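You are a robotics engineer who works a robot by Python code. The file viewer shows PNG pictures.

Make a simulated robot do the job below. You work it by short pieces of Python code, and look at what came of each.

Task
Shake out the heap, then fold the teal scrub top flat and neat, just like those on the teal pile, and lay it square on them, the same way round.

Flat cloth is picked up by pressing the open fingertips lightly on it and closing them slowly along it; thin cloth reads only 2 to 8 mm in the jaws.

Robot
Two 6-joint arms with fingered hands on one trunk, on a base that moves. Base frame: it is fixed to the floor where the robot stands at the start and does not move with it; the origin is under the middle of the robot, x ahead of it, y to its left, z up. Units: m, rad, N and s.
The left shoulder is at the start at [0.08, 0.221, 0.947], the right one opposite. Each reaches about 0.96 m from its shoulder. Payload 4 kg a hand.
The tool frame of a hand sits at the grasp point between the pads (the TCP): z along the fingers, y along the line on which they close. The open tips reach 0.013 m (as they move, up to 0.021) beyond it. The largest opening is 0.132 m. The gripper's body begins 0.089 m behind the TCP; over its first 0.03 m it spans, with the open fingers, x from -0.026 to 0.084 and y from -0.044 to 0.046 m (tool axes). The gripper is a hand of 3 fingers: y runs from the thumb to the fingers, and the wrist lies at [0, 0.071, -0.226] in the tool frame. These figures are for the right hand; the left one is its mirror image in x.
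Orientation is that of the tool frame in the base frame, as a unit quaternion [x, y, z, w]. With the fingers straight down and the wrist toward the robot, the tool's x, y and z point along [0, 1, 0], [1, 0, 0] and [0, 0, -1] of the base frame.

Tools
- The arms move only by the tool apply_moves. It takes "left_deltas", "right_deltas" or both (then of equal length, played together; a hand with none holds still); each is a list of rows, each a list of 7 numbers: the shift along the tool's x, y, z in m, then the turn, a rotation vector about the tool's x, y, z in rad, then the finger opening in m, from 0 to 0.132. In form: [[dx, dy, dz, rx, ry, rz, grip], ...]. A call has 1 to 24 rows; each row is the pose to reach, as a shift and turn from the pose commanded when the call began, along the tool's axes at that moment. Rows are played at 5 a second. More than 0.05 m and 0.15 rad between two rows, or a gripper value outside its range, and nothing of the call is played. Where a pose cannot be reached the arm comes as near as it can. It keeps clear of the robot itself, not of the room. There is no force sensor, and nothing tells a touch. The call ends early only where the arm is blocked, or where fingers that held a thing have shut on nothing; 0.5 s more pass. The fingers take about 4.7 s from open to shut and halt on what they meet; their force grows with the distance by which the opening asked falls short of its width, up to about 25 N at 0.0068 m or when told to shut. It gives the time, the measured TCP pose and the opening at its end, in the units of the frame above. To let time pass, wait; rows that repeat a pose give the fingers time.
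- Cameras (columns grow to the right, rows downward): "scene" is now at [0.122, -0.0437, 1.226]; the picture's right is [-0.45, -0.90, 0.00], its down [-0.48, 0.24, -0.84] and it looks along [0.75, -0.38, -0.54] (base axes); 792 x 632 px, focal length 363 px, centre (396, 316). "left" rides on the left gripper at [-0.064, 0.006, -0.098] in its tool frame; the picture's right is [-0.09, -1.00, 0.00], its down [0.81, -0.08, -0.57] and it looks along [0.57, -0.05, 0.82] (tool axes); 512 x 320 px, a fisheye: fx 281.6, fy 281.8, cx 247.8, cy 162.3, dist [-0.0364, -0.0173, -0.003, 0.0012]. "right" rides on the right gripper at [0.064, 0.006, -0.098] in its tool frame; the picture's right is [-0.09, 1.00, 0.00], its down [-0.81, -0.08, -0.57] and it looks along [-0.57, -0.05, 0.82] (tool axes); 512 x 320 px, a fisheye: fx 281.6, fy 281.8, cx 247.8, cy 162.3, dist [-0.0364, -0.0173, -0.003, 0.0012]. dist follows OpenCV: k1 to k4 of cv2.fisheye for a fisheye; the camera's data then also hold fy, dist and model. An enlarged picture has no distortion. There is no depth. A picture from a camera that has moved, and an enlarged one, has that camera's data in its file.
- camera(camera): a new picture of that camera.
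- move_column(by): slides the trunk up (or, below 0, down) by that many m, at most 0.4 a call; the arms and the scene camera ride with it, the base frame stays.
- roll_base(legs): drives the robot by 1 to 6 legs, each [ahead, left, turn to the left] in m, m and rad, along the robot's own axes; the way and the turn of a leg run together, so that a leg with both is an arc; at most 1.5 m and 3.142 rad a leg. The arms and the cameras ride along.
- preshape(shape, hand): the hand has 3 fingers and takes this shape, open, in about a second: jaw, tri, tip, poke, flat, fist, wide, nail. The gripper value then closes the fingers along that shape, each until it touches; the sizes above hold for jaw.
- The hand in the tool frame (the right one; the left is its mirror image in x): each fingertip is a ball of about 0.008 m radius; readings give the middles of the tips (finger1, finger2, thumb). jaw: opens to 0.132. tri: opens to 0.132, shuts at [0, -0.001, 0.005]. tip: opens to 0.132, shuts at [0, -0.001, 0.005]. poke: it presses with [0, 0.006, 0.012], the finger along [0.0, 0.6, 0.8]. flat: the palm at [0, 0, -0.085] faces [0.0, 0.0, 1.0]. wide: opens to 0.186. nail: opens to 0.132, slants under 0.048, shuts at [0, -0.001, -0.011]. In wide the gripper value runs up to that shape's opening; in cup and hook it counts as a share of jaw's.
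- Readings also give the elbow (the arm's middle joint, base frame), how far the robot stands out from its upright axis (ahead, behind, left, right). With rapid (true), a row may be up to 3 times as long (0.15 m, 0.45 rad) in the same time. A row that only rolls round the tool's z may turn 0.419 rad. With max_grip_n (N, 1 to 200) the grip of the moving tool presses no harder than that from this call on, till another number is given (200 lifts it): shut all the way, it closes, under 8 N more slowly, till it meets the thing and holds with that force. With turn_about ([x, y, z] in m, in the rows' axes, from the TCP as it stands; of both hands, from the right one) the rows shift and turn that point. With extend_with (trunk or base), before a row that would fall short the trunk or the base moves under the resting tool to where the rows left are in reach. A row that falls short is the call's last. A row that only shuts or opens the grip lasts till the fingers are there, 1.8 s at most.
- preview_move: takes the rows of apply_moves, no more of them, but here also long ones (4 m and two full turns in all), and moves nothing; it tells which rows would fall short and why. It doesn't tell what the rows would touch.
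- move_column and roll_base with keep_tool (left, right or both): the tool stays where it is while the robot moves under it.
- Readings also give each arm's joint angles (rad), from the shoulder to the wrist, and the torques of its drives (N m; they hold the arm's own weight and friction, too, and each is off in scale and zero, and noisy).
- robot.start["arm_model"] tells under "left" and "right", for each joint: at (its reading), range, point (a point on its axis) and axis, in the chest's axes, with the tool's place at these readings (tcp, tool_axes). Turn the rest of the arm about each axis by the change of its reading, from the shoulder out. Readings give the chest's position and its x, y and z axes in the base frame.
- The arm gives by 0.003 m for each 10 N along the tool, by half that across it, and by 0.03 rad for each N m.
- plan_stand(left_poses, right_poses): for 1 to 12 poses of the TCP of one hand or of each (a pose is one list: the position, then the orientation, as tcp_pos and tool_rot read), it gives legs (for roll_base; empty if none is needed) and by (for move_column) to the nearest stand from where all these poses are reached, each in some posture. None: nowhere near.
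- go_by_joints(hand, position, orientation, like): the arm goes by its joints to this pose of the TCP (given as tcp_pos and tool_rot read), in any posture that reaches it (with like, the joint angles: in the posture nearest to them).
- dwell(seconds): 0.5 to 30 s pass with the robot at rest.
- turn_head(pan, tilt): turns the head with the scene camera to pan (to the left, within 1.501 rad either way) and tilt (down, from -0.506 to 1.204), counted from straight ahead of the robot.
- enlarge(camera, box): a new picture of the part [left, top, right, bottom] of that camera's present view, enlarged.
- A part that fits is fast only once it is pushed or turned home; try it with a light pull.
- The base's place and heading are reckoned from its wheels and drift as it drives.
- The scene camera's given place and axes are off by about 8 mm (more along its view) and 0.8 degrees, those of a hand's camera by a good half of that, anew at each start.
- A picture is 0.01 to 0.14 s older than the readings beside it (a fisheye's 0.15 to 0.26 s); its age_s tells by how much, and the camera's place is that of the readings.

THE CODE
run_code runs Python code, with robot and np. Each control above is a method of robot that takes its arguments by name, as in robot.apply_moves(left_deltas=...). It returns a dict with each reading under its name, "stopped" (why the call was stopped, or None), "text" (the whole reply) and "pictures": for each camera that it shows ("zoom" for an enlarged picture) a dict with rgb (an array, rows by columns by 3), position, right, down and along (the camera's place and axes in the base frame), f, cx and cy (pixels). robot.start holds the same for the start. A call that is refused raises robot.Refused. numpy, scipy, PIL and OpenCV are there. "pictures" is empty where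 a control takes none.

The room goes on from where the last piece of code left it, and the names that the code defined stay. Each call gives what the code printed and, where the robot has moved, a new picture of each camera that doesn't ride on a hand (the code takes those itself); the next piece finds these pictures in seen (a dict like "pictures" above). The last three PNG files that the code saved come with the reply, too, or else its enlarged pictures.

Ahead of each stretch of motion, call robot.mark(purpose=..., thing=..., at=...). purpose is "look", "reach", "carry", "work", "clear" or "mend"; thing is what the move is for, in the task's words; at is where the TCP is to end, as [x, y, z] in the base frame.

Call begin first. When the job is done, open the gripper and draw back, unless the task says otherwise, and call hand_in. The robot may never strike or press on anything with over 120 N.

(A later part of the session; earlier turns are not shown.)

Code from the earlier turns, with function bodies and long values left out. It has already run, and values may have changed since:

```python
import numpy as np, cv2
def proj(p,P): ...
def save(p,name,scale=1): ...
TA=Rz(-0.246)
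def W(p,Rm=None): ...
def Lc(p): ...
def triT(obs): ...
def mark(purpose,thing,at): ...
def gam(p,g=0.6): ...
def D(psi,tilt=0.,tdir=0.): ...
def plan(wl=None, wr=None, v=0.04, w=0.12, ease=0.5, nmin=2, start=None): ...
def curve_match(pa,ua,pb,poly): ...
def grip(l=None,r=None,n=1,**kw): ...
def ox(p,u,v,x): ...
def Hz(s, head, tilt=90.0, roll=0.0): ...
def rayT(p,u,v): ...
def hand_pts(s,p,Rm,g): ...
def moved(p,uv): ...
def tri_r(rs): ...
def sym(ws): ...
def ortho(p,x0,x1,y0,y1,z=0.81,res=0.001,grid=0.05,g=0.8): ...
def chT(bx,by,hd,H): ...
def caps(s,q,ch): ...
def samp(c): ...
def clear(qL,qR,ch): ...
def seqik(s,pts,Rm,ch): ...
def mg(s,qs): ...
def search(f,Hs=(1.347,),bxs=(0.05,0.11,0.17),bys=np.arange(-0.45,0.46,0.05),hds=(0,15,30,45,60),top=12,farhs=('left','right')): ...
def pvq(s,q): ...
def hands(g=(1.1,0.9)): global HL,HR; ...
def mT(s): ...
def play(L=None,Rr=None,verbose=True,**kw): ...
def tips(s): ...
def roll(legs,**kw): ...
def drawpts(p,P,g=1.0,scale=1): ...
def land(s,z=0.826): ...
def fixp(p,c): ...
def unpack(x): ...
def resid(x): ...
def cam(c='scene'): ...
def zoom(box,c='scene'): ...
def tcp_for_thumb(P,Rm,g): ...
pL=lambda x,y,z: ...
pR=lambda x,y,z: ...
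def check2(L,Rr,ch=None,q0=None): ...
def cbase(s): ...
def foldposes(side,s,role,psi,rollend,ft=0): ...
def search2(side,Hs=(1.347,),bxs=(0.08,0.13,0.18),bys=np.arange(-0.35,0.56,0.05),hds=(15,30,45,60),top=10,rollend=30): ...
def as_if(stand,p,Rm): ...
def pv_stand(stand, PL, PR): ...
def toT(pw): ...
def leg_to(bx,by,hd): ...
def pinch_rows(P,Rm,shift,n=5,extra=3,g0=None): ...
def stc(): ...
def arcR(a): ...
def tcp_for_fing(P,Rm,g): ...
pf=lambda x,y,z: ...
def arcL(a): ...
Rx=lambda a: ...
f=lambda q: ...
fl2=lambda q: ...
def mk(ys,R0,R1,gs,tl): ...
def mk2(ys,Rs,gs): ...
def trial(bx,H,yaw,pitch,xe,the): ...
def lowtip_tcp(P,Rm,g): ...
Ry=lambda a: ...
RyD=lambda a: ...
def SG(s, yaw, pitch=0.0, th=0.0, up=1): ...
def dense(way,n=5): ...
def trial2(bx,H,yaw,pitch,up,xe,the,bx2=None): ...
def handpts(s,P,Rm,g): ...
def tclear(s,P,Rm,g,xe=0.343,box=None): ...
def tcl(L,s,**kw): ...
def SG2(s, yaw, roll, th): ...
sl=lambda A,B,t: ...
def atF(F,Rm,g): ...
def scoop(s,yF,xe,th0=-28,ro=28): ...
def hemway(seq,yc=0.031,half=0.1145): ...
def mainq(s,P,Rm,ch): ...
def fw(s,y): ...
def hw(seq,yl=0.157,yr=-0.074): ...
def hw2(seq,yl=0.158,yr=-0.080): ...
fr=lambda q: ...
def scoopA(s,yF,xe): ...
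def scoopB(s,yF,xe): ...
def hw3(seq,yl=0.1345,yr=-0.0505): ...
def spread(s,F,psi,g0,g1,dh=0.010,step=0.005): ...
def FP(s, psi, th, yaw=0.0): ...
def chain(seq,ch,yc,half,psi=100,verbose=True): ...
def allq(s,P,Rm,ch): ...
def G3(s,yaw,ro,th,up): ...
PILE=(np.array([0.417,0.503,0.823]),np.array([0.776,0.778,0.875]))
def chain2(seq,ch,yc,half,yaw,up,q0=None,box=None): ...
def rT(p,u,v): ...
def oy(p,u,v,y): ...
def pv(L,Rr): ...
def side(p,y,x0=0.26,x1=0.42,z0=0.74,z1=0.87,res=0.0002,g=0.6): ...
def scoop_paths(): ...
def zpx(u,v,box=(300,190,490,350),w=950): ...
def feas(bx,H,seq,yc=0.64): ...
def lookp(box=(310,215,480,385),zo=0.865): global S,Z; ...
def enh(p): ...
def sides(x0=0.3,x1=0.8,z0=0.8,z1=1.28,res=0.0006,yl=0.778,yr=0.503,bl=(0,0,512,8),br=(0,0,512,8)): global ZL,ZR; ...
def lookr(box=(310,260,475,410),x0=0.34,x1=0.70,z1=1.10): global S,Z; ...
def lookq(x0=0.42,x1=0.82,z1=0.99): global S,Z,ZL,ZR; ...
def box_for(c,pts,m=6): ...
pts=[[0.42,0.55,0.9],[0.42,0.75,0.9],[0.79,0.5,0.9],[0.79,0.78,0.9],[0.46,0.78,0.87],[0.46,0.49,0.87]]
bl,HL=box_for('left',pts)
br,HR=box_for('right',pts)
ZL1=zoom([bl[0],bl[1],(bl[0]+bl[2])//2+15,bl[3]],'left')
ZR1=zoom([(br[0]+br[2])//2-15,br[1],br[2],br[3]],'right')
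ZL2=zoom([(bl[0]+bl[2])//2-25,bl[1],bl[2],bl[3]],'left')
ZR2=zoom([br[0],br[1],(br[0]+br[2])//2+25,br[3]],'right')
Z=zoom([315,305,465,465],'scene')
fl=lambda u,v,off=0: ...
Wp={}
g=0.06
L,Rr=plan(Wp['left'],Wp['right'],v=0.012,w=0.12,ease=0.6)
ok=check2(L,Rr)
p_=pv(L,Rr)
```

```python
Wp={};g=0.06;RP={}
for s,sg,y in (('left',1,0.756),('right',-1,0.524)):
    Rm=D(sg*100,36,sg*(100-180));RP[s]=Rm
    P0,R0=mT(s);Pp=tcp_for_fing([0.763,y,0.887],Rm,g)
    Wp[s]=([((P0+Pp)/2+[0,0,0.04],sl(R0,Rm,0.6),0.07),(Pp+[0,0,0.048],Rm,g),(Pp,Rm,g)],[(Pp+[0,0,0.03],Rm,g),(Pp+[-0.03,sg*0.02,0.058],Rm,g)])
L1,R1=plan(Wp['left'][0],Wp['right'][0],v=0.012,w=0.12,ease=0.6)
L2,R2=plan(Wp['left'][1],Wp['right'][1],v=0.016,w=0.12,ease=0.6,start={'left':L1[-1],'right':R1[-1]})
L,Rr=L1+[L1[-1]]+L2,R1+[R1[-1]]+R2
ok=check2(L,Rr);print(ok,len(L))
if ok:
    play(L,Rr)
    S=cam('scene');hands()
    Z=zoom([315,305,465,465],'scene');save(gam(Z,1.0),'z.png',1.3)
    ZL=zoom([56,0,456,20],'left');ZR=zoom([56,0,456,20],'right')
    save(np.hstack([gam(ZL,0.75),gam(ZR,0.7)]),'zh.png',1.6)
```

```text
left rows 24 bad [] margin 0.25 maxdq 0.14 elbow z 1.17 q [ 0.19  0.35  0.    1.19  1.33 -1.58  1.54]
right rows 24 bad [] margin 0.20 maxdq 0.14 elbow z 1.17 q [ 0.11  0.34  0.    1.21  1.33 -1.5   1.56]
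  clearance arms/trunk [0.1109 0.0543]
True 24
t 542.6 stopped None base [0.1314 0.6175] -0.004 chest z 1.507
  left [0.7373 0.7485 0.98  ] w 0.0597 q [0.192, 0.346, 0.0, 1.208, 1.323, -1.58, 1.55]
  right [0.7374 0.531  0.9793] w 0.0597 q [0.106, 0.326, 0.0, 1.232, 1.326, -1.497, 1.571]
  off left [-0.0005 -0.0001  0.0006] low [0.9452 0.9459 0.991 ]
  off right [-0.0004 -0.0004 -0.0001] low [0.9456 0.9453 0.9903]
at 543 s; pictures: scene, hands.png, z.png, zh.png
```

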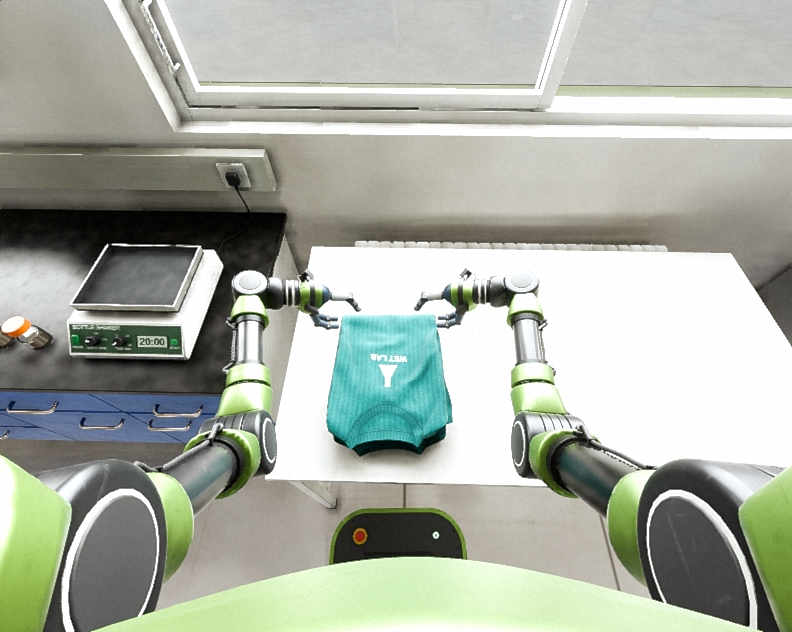

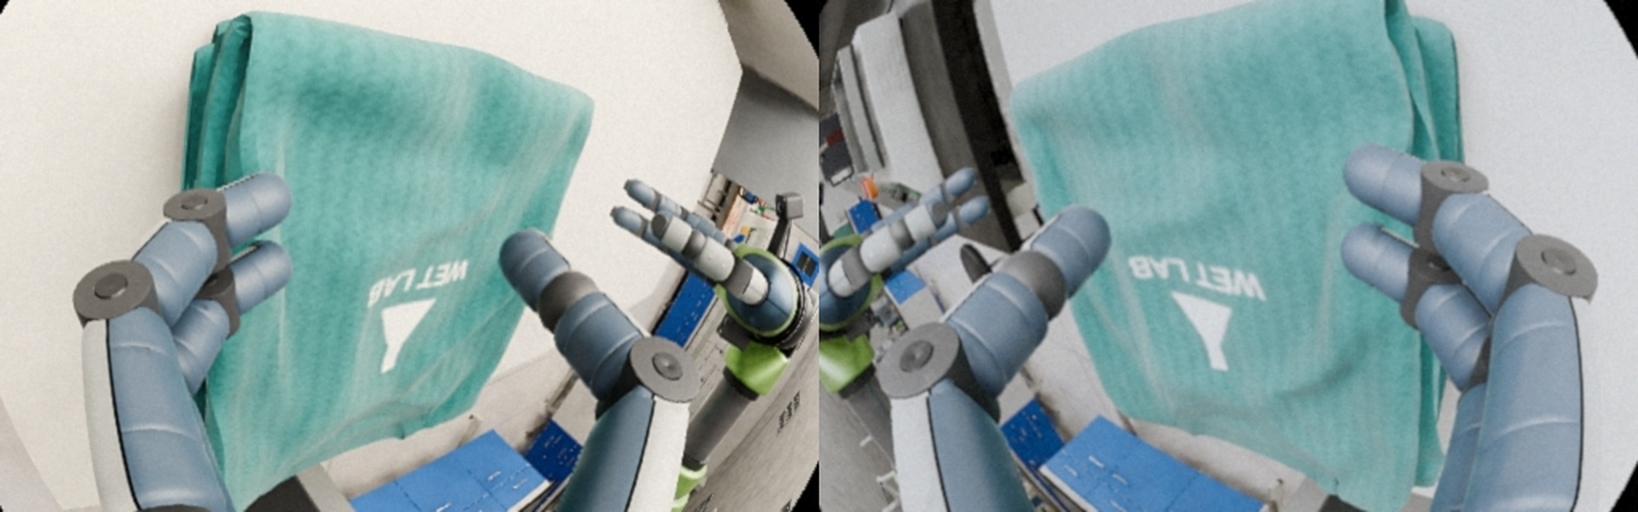

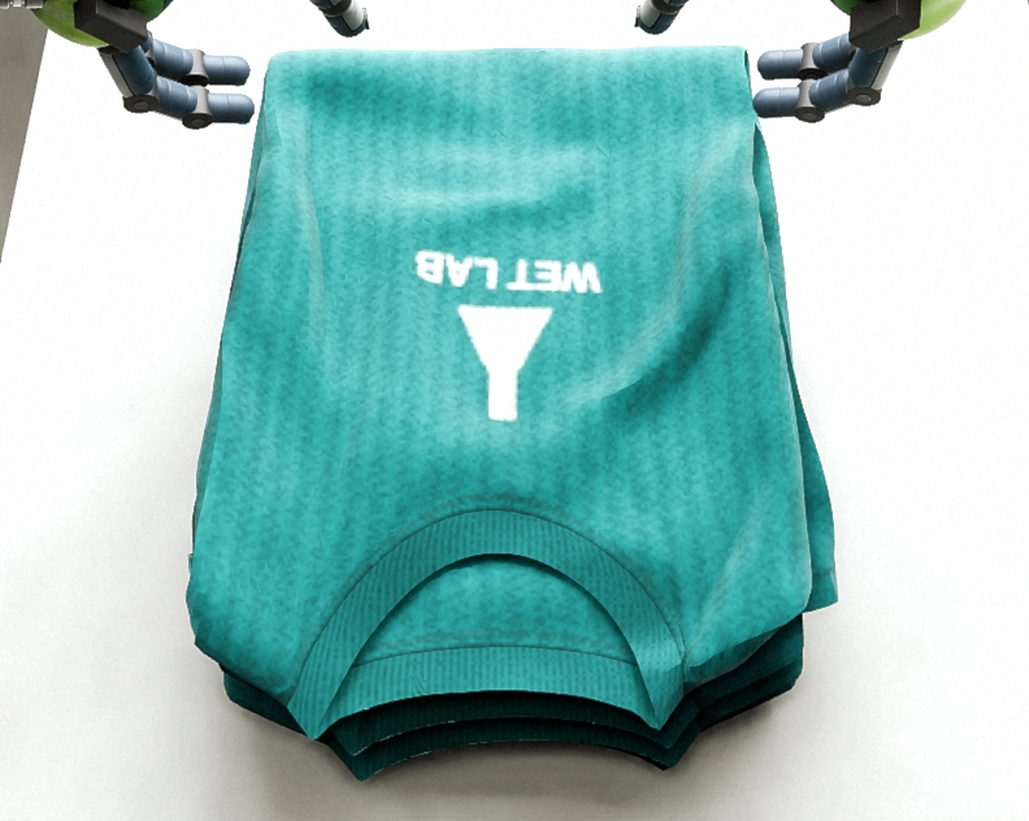

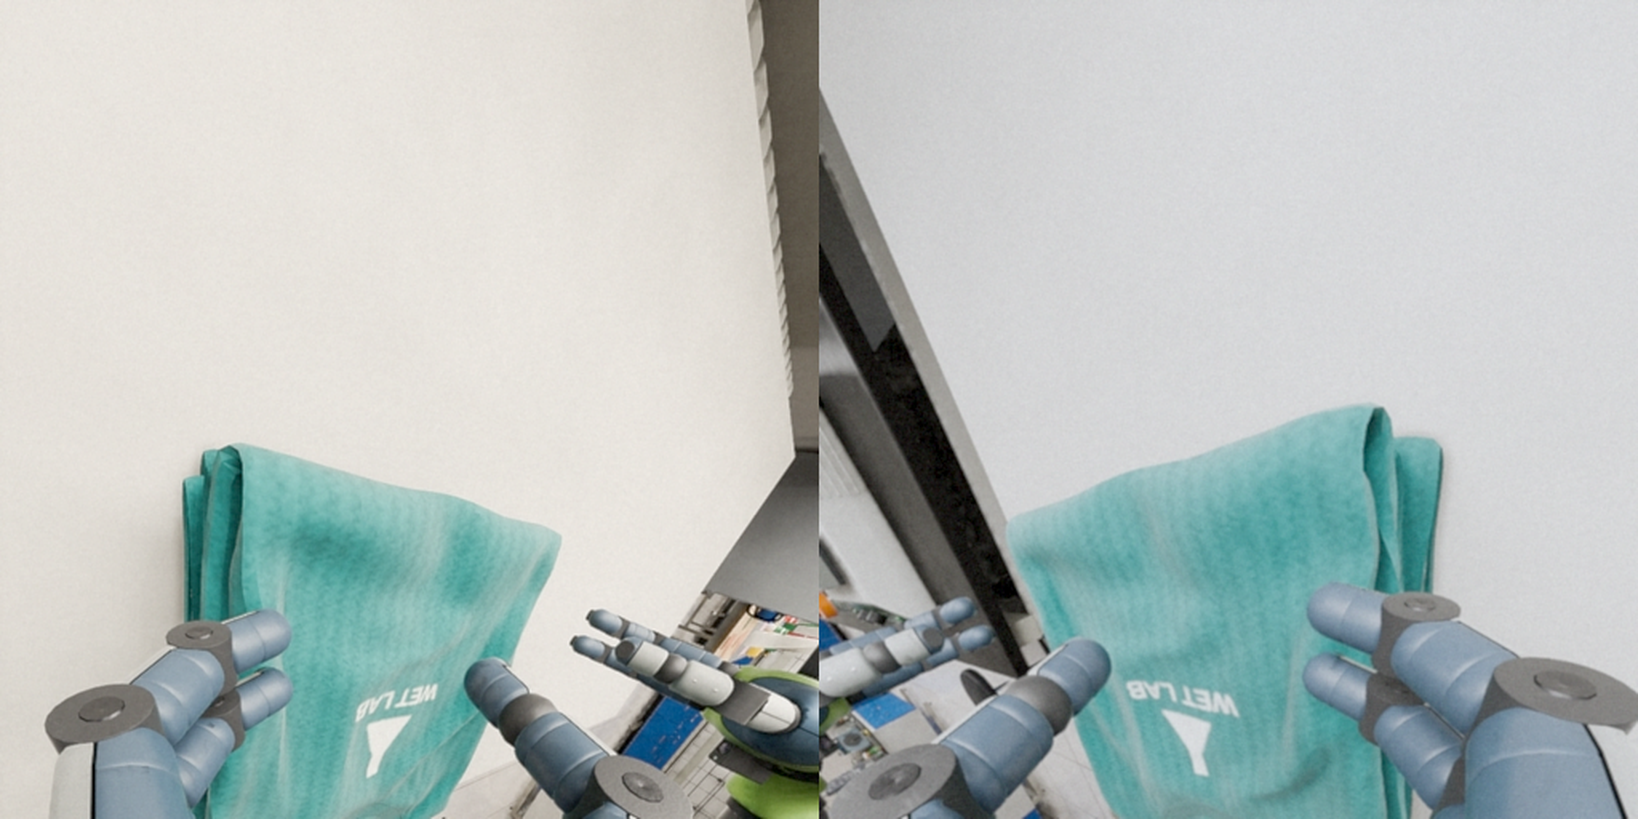

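```python
print('left loop',triT([(Z,270/1.3,53/1.3),(HL,247/1.6,14/1.6),(HR,(1014-819)/1.6,92/1.6)]))
print('right loop',triT([(Z,744/1.3,47/1.3),(ZR,(1371-819)/1.6,406/1.6),(HL,592/1.6,98/1.6)]))
mark('reach','teal scrub top: its sides at the shoulders, to square them',[0.515,0.50,0.91])
roll([leg_to(-0.07,0.625,0)])
S=cam('scene');hands()
Z=zoom([320,250,470,395],'scene');
im=ortho(Z,0.36,0.84,0.42,0.86,z=0.885,res=0.0005,grid=0.02,g=0.8);save(im,'o.png',1.1)
```

```text
left loop (array([0.7922, 0.7721, 0.8986]), array([0.002 , 0.0024, 0.0019]))
right loop (array([0.7949, 0.5063, 0.8928]), array([0.0016, 0.0017, 0.0011]))
t 545.1 stopped None base [-0.0813  0.6298] 0.004 chest z 1.507
  left [0.5296 0.759  0.9795] w 0.0597 q [0.192, 0.346, 0.0, 1.208, 1.325, -1.58, 1.55]
  right [0.5311 0.5419 0.979 ] w 0.0597 q [0.106, 0.326, 0.0, 1.232, 1.326, -1.497, 1.573]
at 545 s; pictures: scene, hands.png, o.png
```

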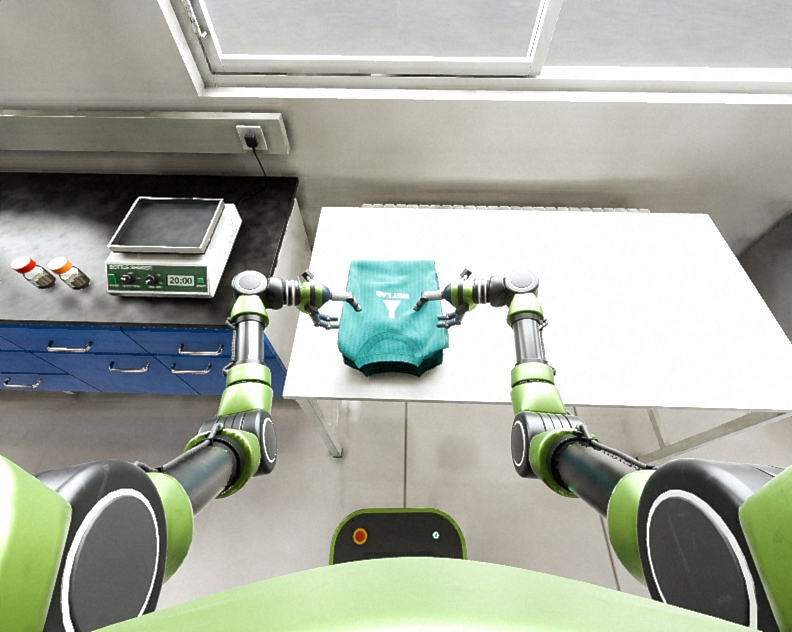

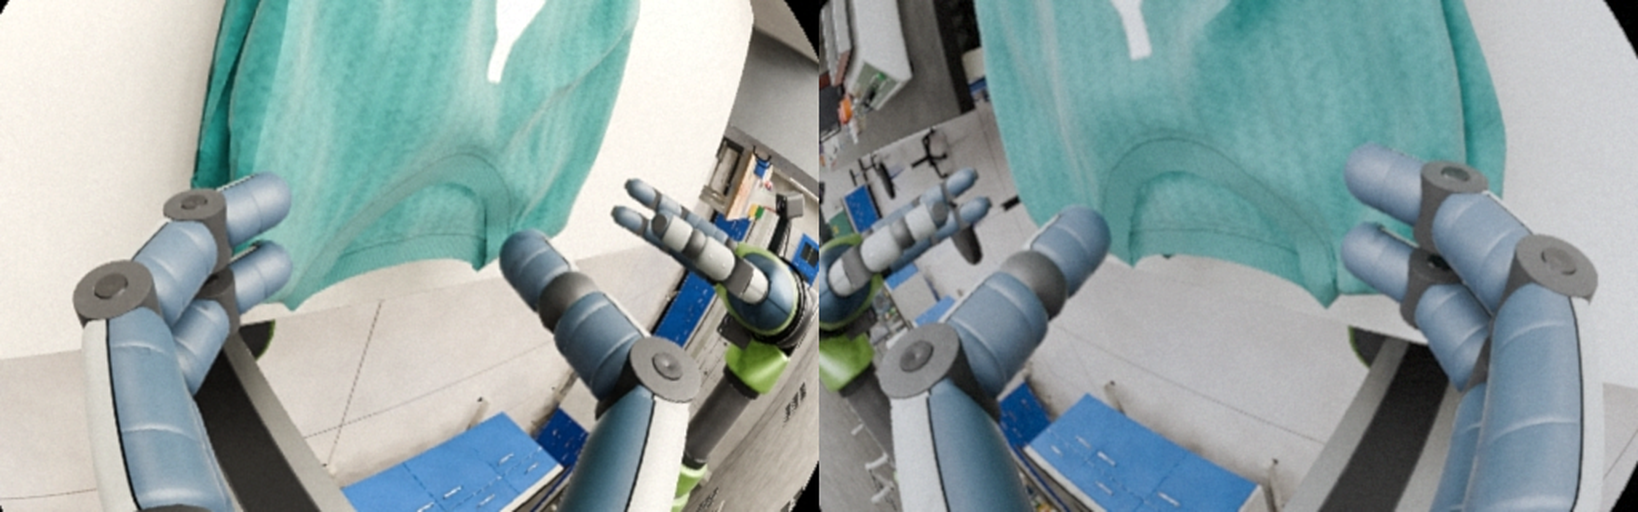

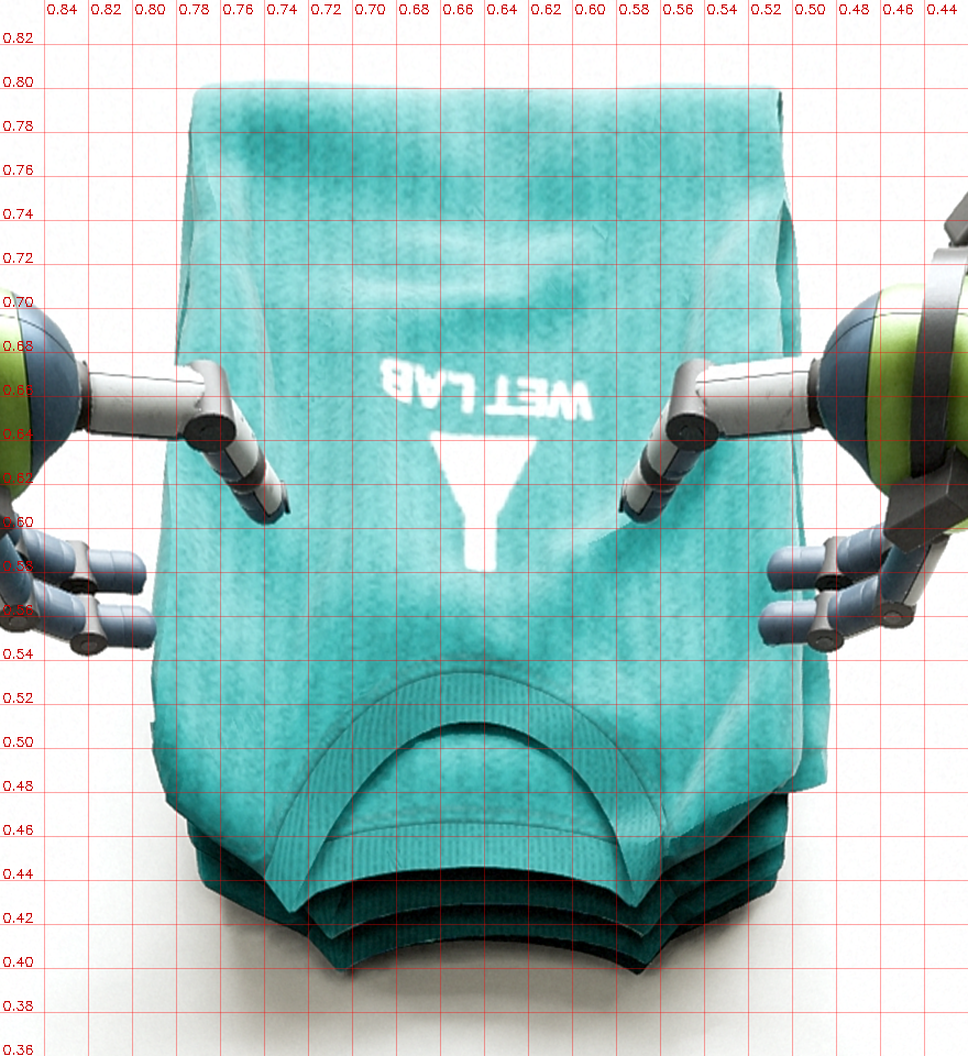

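```python
Wp={};g=0.06
for s,sg,F in (('left',1,[0.515,0.812,0.884]),('right',-1,[0.508,0.458,0.873])):
    Rm=D(sg*92,44,sg*(92-180));RP[s]=Rm
    P0,R0=mT(s);Pp=tcp_for_fing(F,Rm,g)
    Wp[s]=[([(P0[0]+Pp[0])/2,Pp[1]+sg*0.002,0.962],sl(R0,Rm,0.6),g),(Pp,Rm,g)]
    print(Pp,Pp+Rm@[0,-g/2-0.008,0.004])
L,Rr=plan(Wp['left'],Wp['right'],v=0.014,w=0.1,ease=0.6)
ok=check2(L,Rr);p_=pv(L,Rr);print(ok,p_,len(L),tcl(L,'left',box=PILE),tcl(Rr,'right',box=PILE),tcl(Rr,'right'))
if ok and p_==['every row is in reach']:
    play(L,Rr);hands();S=cam('scene')
    Z=zoom([320,250,470,395],'scene');
    im=ortho(Z,0.38,0.66,0.42,0.86,z=0.882,res=0.0004,grid=0.02,g=0.8);save(im,'o.png',1.0)
    print(tips('left'),tips('right'))
```

```text
[0.5158 0.7882 0.922 ] [0.5169 0.7581 0.9455]
[0.5088 0.4818 0.911 ] [0.5099 0.5119 0.9345]
left rows 11 bad [] margin 0.26 maxdq 0.09 elbow z 9.00 q [ 0.28  0.57  0.    0.57  1.37 -1.75  1.11]
right rows 11 bad [] margin 0.28 maxdq 0.09 elbow z 9.00 q [ 0.26  0.54  0.    0.6   1.38 -1.73  1.1 ]
  clearance arms/trunk [0.1653 0.056 ]
True ['every row is in reach'] 11 ((0.0296, 8), 10) ((0.037, 12), 10) ((0.05, 8), 10)
t 548.1 stopped None base [-0.0813  0.6298] 0.004 chest z 1.507
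  left [0.5152 0.7885 0.922 ] w 0.0597 q [0.281, 0.56, 0.0, 0.595, 1.374, -1.754, 1.119]
  right [0.5078 0.4817 0.9114] w 0.0597 q [0.262, 0.517, 0.0, 0.641, 1.381, -1.728, 1.124]
  off left [-0.0006  0.0003  0.    ] low [0.8835 0.8842 0.9377]
  off right [-0.001  -0.0002  0.0004] low [0.8742 0.874  0.9269]
[[0.5265 0.8133 0.8915]
 [0.5016 0.8115 0.8922]
 [0.5155 0.7575 0.9457]] [[0.519  0.4571 0.8822]
 [0.4947 0.4588 0.882 ]
 [0.5085 0.5133 0.9349]]
at 548 s; pictures: scene, hands.png, o.png
```

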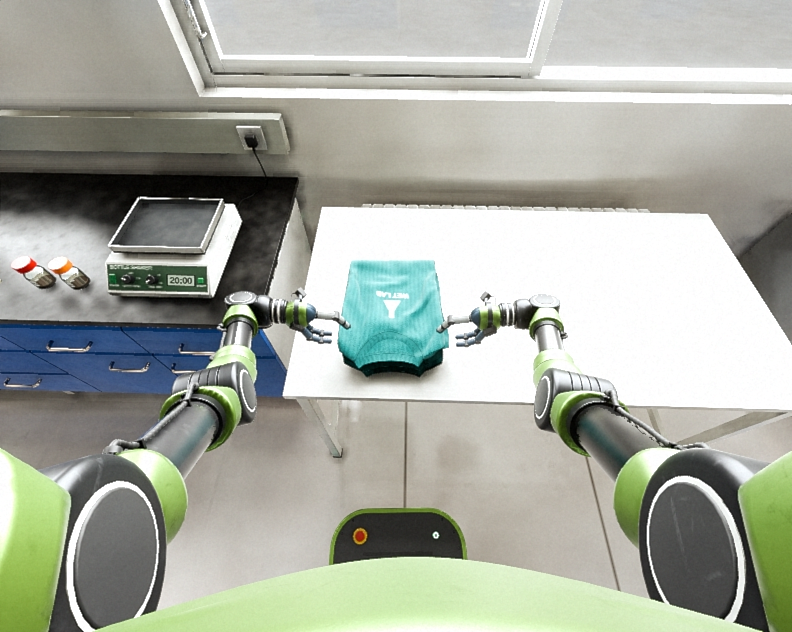

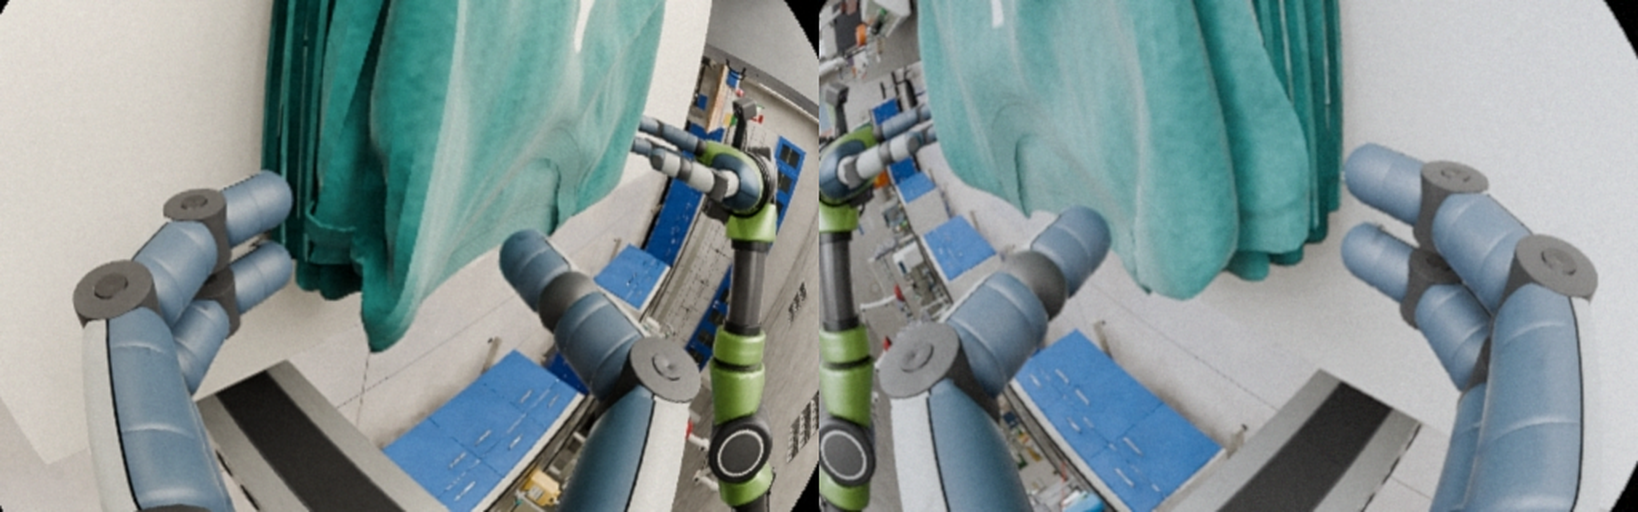

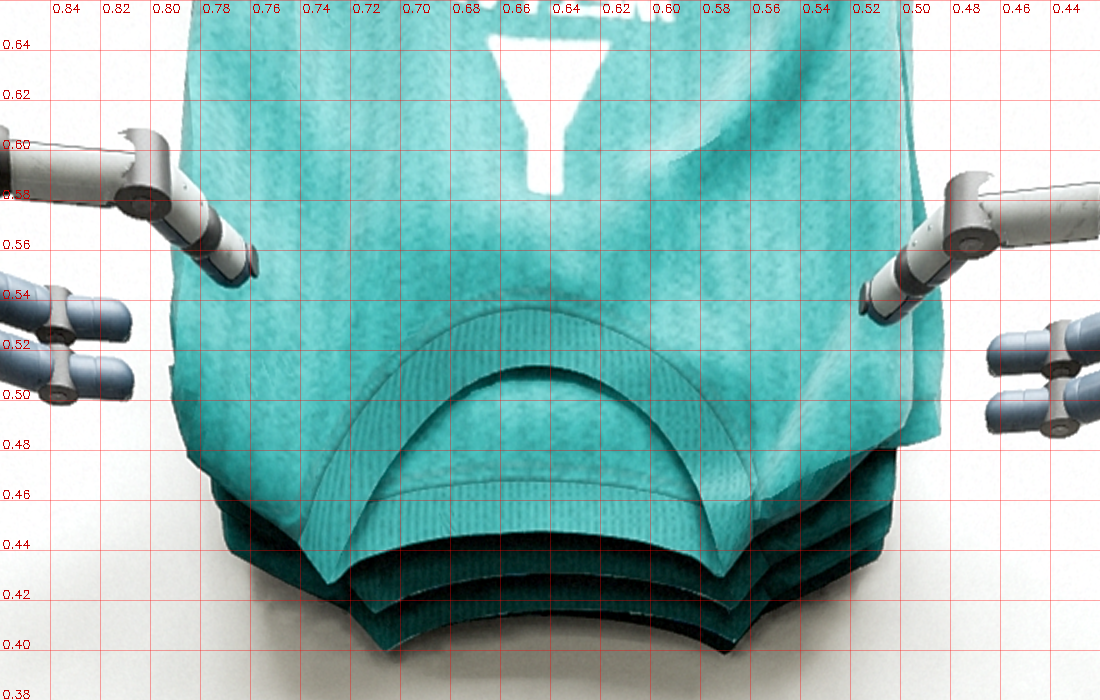

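```python
def spx(P): 
    uv=proj(Z,W(np.array([P])))[0];return (Z,uv[0],uv[1])
print(triT([spx([0.486,0.484,0.882]),(HR,(1303-819)/1.6,243/1.6)]))
for u,v in ((1305,215),(1303,160),(1290,110),(1270,60)):
    print([np.round(oy(HR,(u-819)/1.6,v/1.6,y),3) for y in (0.483,0.488)])
for u,v in ((372,345),(365,280),(378,200),(372,120),(312,222),(325,160)):
    print('L',np.round(oy(HL,u/1.6,v/1.6,0.787),3))
```

```text
(array([0.4874, 0.4824, 0.8781]), array([0.0012, 0.0012]))
[array([0.495, 0.483, 0.874]), array([0.49 , 0.488, 0.867])]
[array([0.515, 0.483, 0.875]), array([0.511, 0.488, 0.867])]
[array([0.533, 0.483, 0.88 ]), array([0.53 , 0.488, 0.873])]
[array([0.549, 0.483, 0.888]), array([0.547, 0.488, 0.881])]
L [0.474 0.787 0.916]
L [0.498 0.787 0.91 ]
L [0.528 0.787 0.912]
L [0.55  0.787 0.906]
L [0.506 0.787 0.88 ]
L [0.531 0.787 0.886]
at 548 s; pictures: none, as the robot has not moved
```

```python
mark('work','teal scrub top: square its sides on the pile',[0.509,0.523,0.915])
g=0.06;T_=lambda s,F:(tcp_for_fing(F,RP[s],g),RP[s],g)
wl=[T_('left',[0.512,0.800,0.886]),T_('left',[0.512,0.792,0.887]),T_('left',[0.512,0.787,0.887])]
wr=[T_('right',[0.509,0.474,0.870]),T_('right',[0.509,0.488,0.873]),T_('right',[0.509,0.501,0.876])]
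L1,R1=plan(wl,wr,v=0.006,w=0.1,ease=0.5)
L2,R2=plan([T_('left',[0.512,0.80,0.888]),T_('left',[0.512,0.818,0.895])],[T_('right',[0.509,0.482,0.876]),T_('right',[0.509,0.458,0.882])],v=0.010,w=0.1,start={'left':L1[-1],'right':R1[-1]})
L,Rr=L1+[L1[-1]]+L2,R1+[R1[-1]]+R2
ok=check2(L,Rr);print(ok,len(L),tcl(L,'left',box=PILE),tcl(Rr,'right',box=PILE))
if ok:
    play(L,Rr);hands();S=cam('scene')
    Z=zoom([320,250,470,395],'scene');
    im=ortho(Z,0.38,0.84,0.42,0.86,z=0.885,res=0.00045,grid=0.02,g=0.8);save(im,'o.png',1.0)
```

```text
left rows 15 bad [] margin 0.23 maxdq 0.02 elbow z 9.00 q [ 0.29  0.54  0.    0.66  1.38 -1.77  1.17]
right rows 15 bad [] margin 0.27 maxdq 0.05 elbow z 9.00 q [ 0.26  0.52  0.    0.66  1.39 -1.73  1.14]
  clearance arms/trunk [0.1789 0.0756]
True 15 ((0.0138, 8), 8) ((0.0011, 12), 8)
t 551.7 stopped None base [-0.0813  0.6298] 0.004 chest z 1.507
  left [0.5131 0.7942 0.9328] w 0.0601 q [0.293, 0.524, 0.0, 0.695, 1.381, -1.777, 1.18]
  right [0.5105 0.4816 0.9195] w 0.0593 q [0.262, 0.513, 0.0, 0.667, 1.393, -1.737, 1.152]
  off left [ 0.0003  0.     -0.0002] low [0.8943 0.895  0.9485]
  off right [ 0.0006 -0.0002 -0.0005] low [0.882  0.8824 0.9353]
at 552 s; pictures: scene, hands.png, o.png
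```

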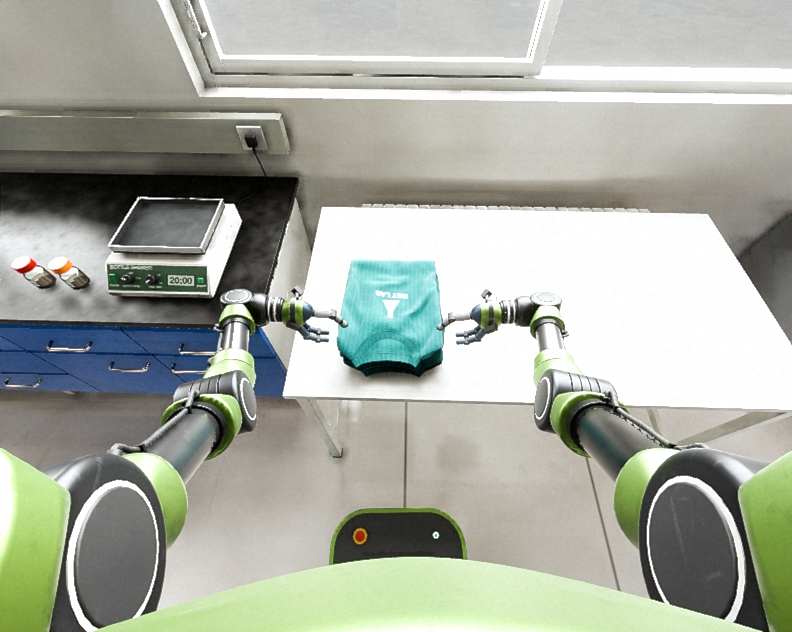

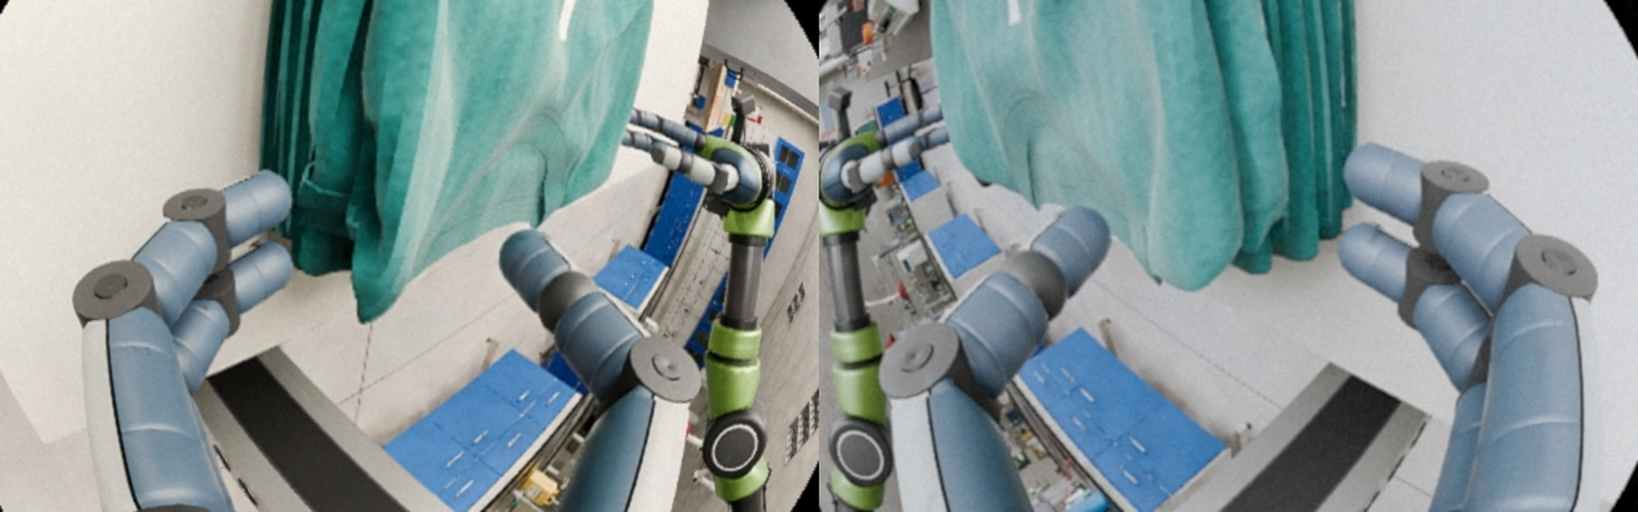

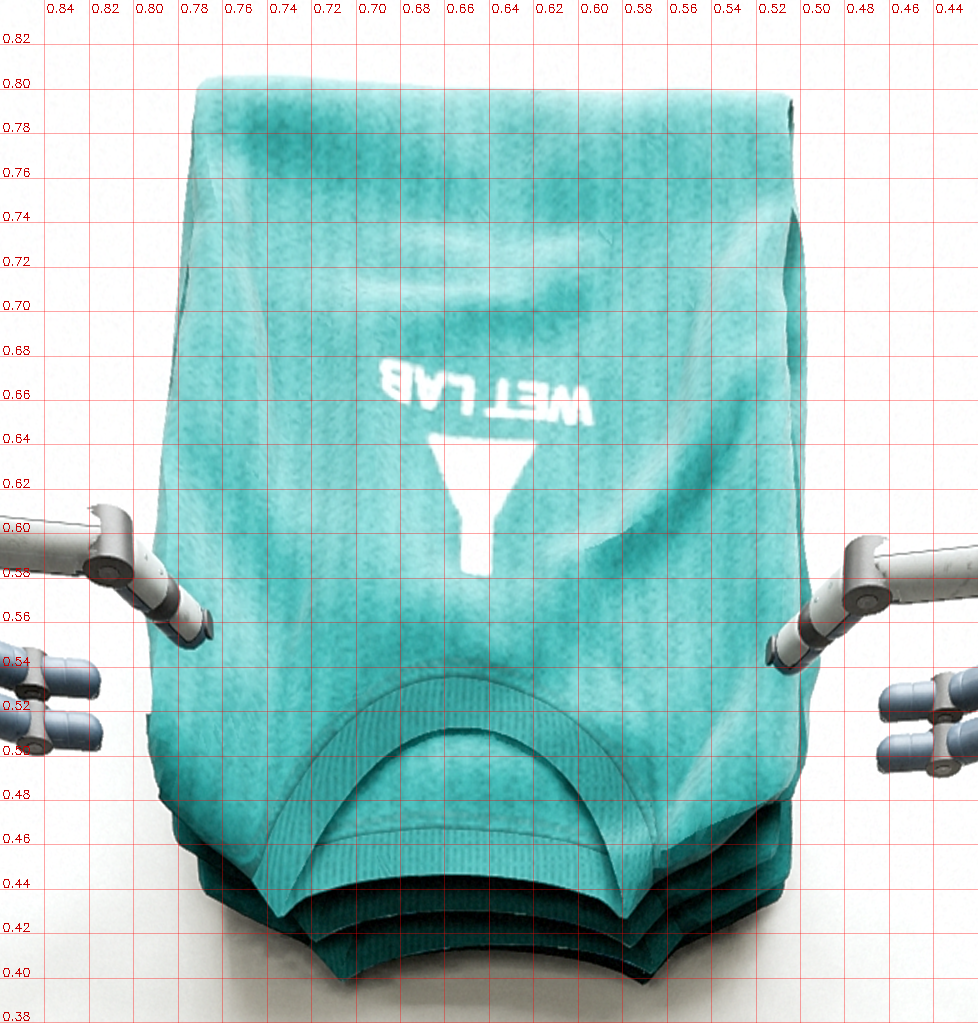

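```python
mark('work','teal scrub top: pat the shoulders flat',[0.508,0.735,0.92])
Wp={};g=0.06
for s,sg,y in (('left',1,0.762),('right',-1,0.528)):
    Rm=D(sg*94,38,sg*(94-180))
    P0,R0=mT(s);Pp=tcp_for_fing([0.507,y,0.884],Rm,g)
    Wp[s]=([([P0[0],P0[1]-sg*0.004,0.962],sl(R0,Rm,0.5),g),(Pp+[0,sg*0.006,0.05],Rm,g),(Pp+[0,0,0.03],Rm,g),(Pp,Rm,g)],[(Pp+[0,0,0.035],Rm,g),(Pp+[0.0,sg*0.075,0.055],D(sg*94,46,sg*(94-180)),0.07)])
L1,R1=plan(Wp['left'][0],Wp['right'][0],v=0.014,w=0.12,ease=0.6)
L2,R2=plan(Wp['left'][1],Wp['right'][1],v=0.018,w=0.12,ease=0.6,start={'left':L1[-1],'right':R1[-1]})
L,Rr=L1+[L1[-1]]+L2,R1+[R1[-1]]+R2
ok=check2(L,Rr);print(ok,len(L))
bxc=(np.array([0.45,0.495,0.82]),np.array([0.8,0.79,0.918]))
print([tclear('left',Lc(a[0]),TA.T@a[1],a[2],box=bxc)[0] for a in L]);print([tclear('right',Lc(a[0]),TA.T@a[1],a[2],box=bxc)[0] for a in Rr])
```

```text
left rows 25 bad [] margin 0.19 maxdq 0.07 elbow z 9.00 q [ 0.33  0.45  0.    0.92  1.45 -1.82  1.34]
right rows 25 bad [] margin 0.25 maxdq 0.09 elbow z 9.00 q [ 0.27  0.4   0.    0.99  1.47 -1.75  1.38]
  clearance arms/trunk [0.1161 0.0541]
True 25
[0.0197, 0.0195, 0.0195, 0.0206, 0.0211, 0.0182, 0.0144, 0.0138, 0.0151, 0.0158, 0.0136, 0.0009, -0.008, -0.011, -0.011, -0.011, -0.011, -0.011, -0.008, 0.0021, 0.0078, 0.0119, 0.0176, 0.0305, 0.0426]
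[0.0244, 0.0287, 0.0282, 0.0289, 0.029, 0.0241, 0.0167, 0.0139, 0.0151, 0.0158, 0.0136, 0.0009, -0.008, -0.011, -0.011, -0.011, -0.011, -0.011, -0.008, 0.0021, 0.0078, 0.0119, 0.0155, 0.0266, 0.0381]
at 552 s; pictures: none, as the robot has not moved
```

```python
play(L,Rr);hands();S=cam('scene')
Z=zoom([320,250,470,395],'scene');save(gam(Z,0.9),'z.png',1.3)
im=ortho(Z,0.38,0.84,0.42,0.86,z=0.895,res=0.00045,grid=0.02,g=0.8);save(im,'o.png',1.0)
ZL=zoom([120,0,480,120],'left');ZR=zoom([30,0,390,120],'right')
save(np.vstack([side(ZL,0.787,0.42,0.82,0.82,0.95,0.0003,g=0.7),side(ZR,0.498,0.42,0.82,0.82,0.95,0.0003,g=0.65)]),'side.png',1.0)
```

```text
t 557.7 stopped None base [-0.0813  0.6298] 0.004 chest z 1.507
  left [0.5081 0.81   0.9749] w 0.0694 q [0.333, 0.443, 0.0, 0.937, 1.449, -1.82, 1.36]
  right [0.5082 0.4801 0.975 ] w 0.0694 q [0.276, 0.387, 0.0, 1.025, 1.468, -1.752, 1.391]
  off left [-0.0007 -0.0002  0.0006] low [0.9325 0.9324 0.9957]
  off right [-0.0007  0.0003  0.0007] low [0.9328 0.9322 0.9955]
at 558 s; pictures: scene, z.png, o.png, side.png
```

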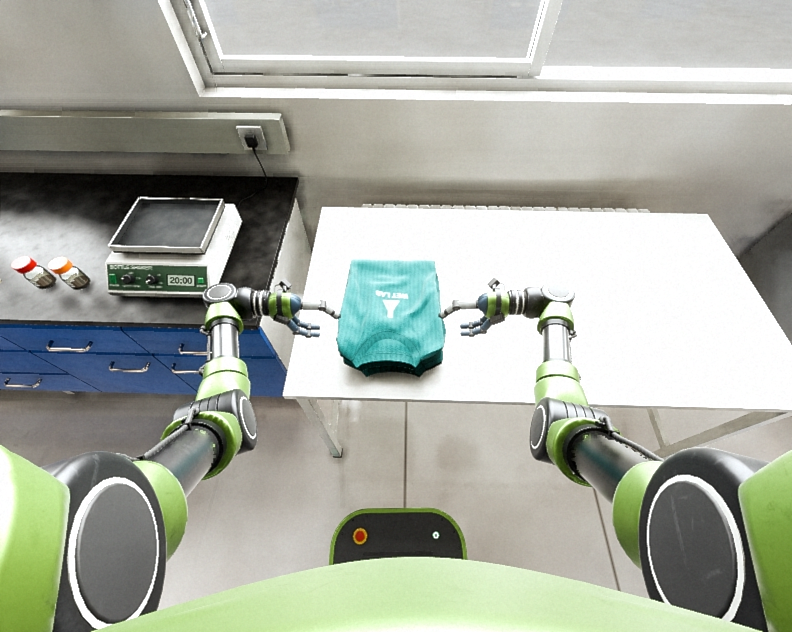

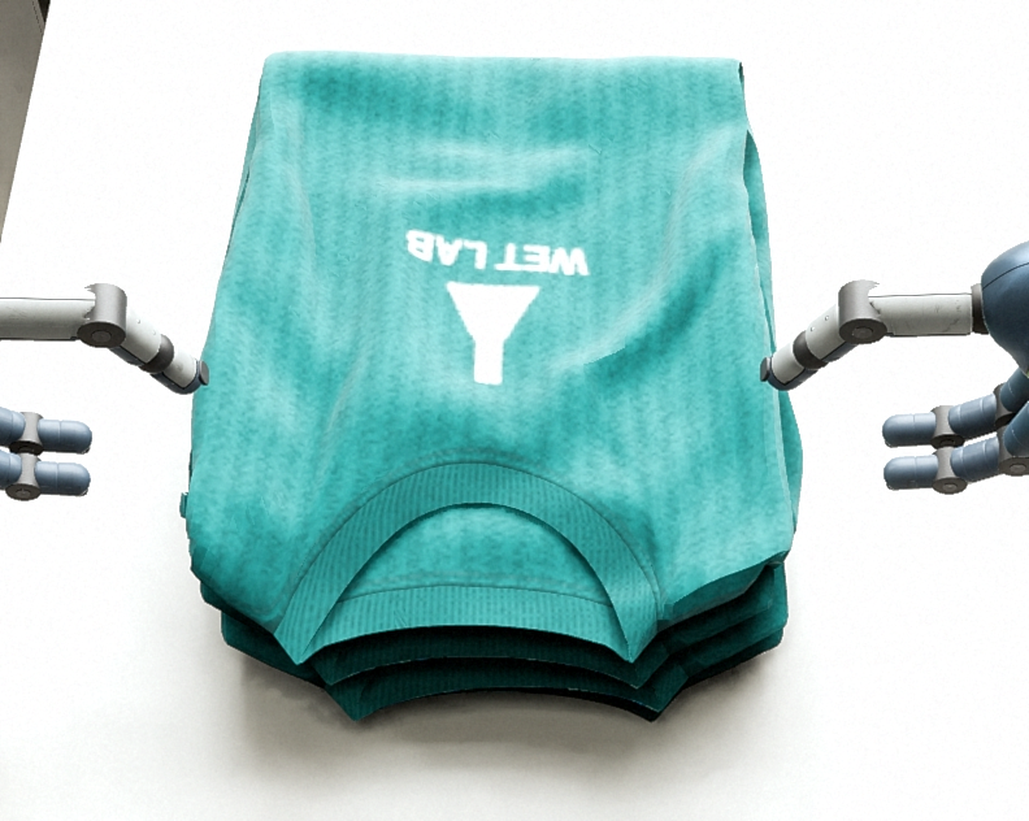

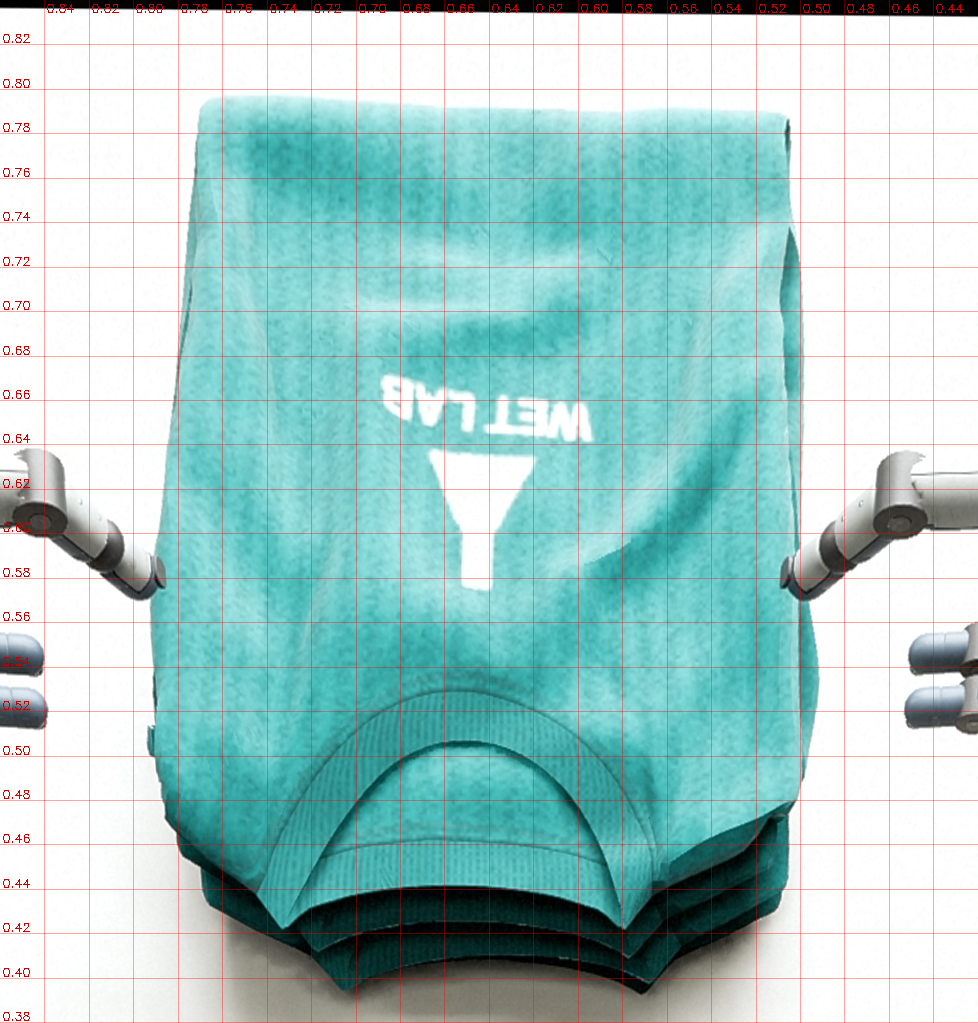

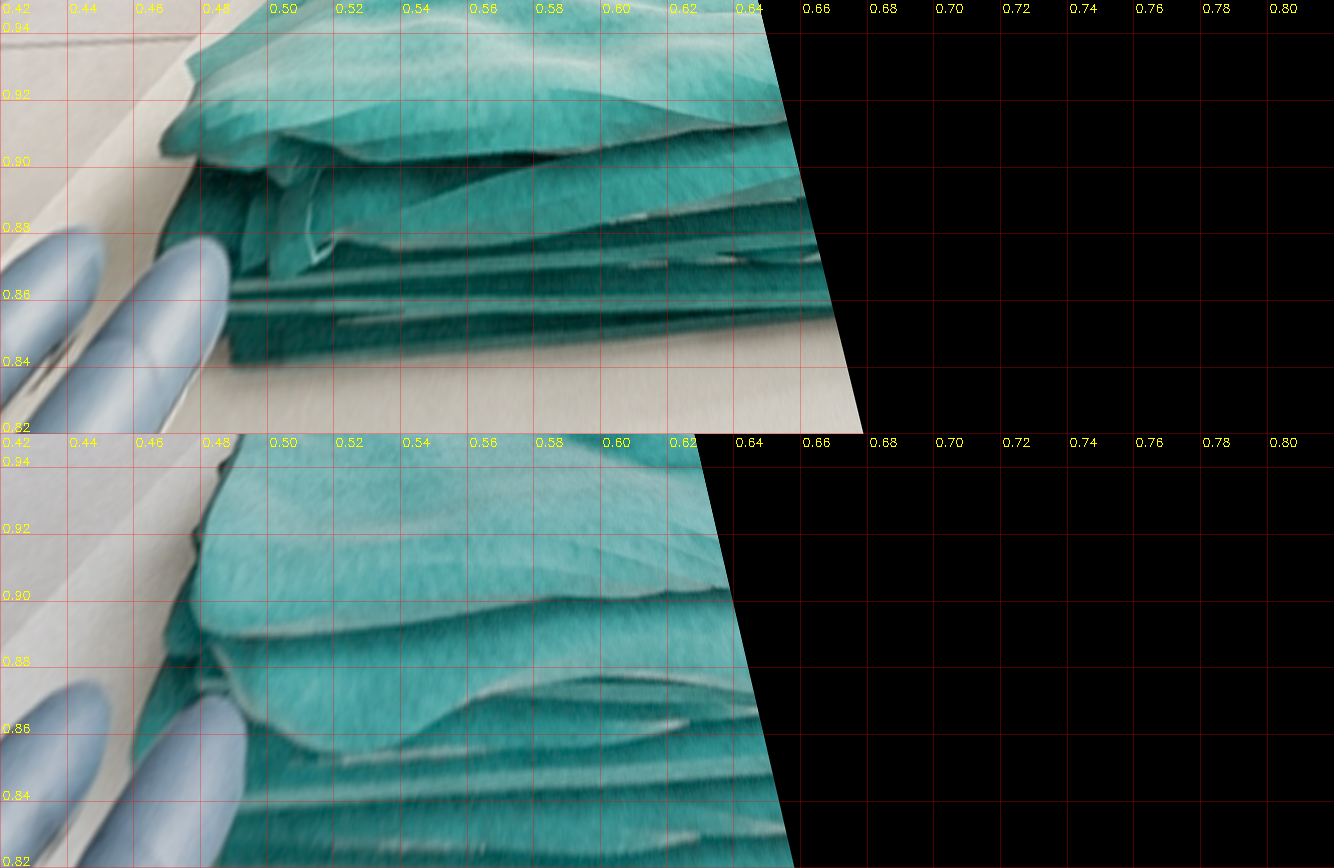

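```python
mark('clear','teal scrub top on the pile: hands away',[0.40,0.84,1.09])
Wp={}
for s,sg in (('left',1),('right',-1)):
    P0,R0=mT(s)
    Wp[s]=[(P0+[-0.03,sg*0.02,0.06],R0,0.085),(P0+[-0.11,sg*0.03,0.115],D(sg*94,34,sg*(94-180)),0.10)]
L,Rr=plan(Wp['left'],Wp['right'],v=0.025,w=0.1,ease=0.6)
ok=check2(L,Rr);p_=pv(L,Rr);print(ok,p_,len(L))
if ok and p_==['every row is in reach']:
    play(L,Rr);S=cam('scene');hands()
    Z=zoom([320,250,470,395],'scene');save(gam(Z,0.9),'z.png',1.3)
    im=ortho(Z,0.38,0.83,0.42,0.86,z=0.895,res=0.00045,grid=0.02,g=0.8);save(im,'o.png',1.0)
```

```text
left rows 8 bad [] margin 0.01 maxdq 0.16 elbow z 9.00 q [ 0.42  0.15  0.    1.81  1.43 -2.    1.88]
right rows 8 bad [] margin 0.08 maxdq 0.15 elbow z 9.00 q [ 0.35  0.11  0.    1.86  1.41 -1.93  1.9 ]
  clearance arms/trunk [0.2811 0.0457]
True ['every row is in reach'] 8
t 560.0 stopped None base [-0.0813  0.6298] 0.004 chest z 1.507
  left [0.3982 0.8394 1.09  ] w 0.1006 q [0.426, 0.15, 0.0, 1.813, 1.436, -2.002, 1.876]
  right [0.3987 0.4495 1.0901] w 0.1006 q [0.354, 0.115, 0.0, 1.859, 1.412, -1.932, 1.908]
  off left [ 0.     -0.0006  0.0001] low [1.0446 1.0448 1.1116]
  off right [ 0.0006 -0.0006  0.0001] low [1.0458 1.0462 1.1112]
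at 560 s; pictures: scene, hands.png, z.png, o.png
```

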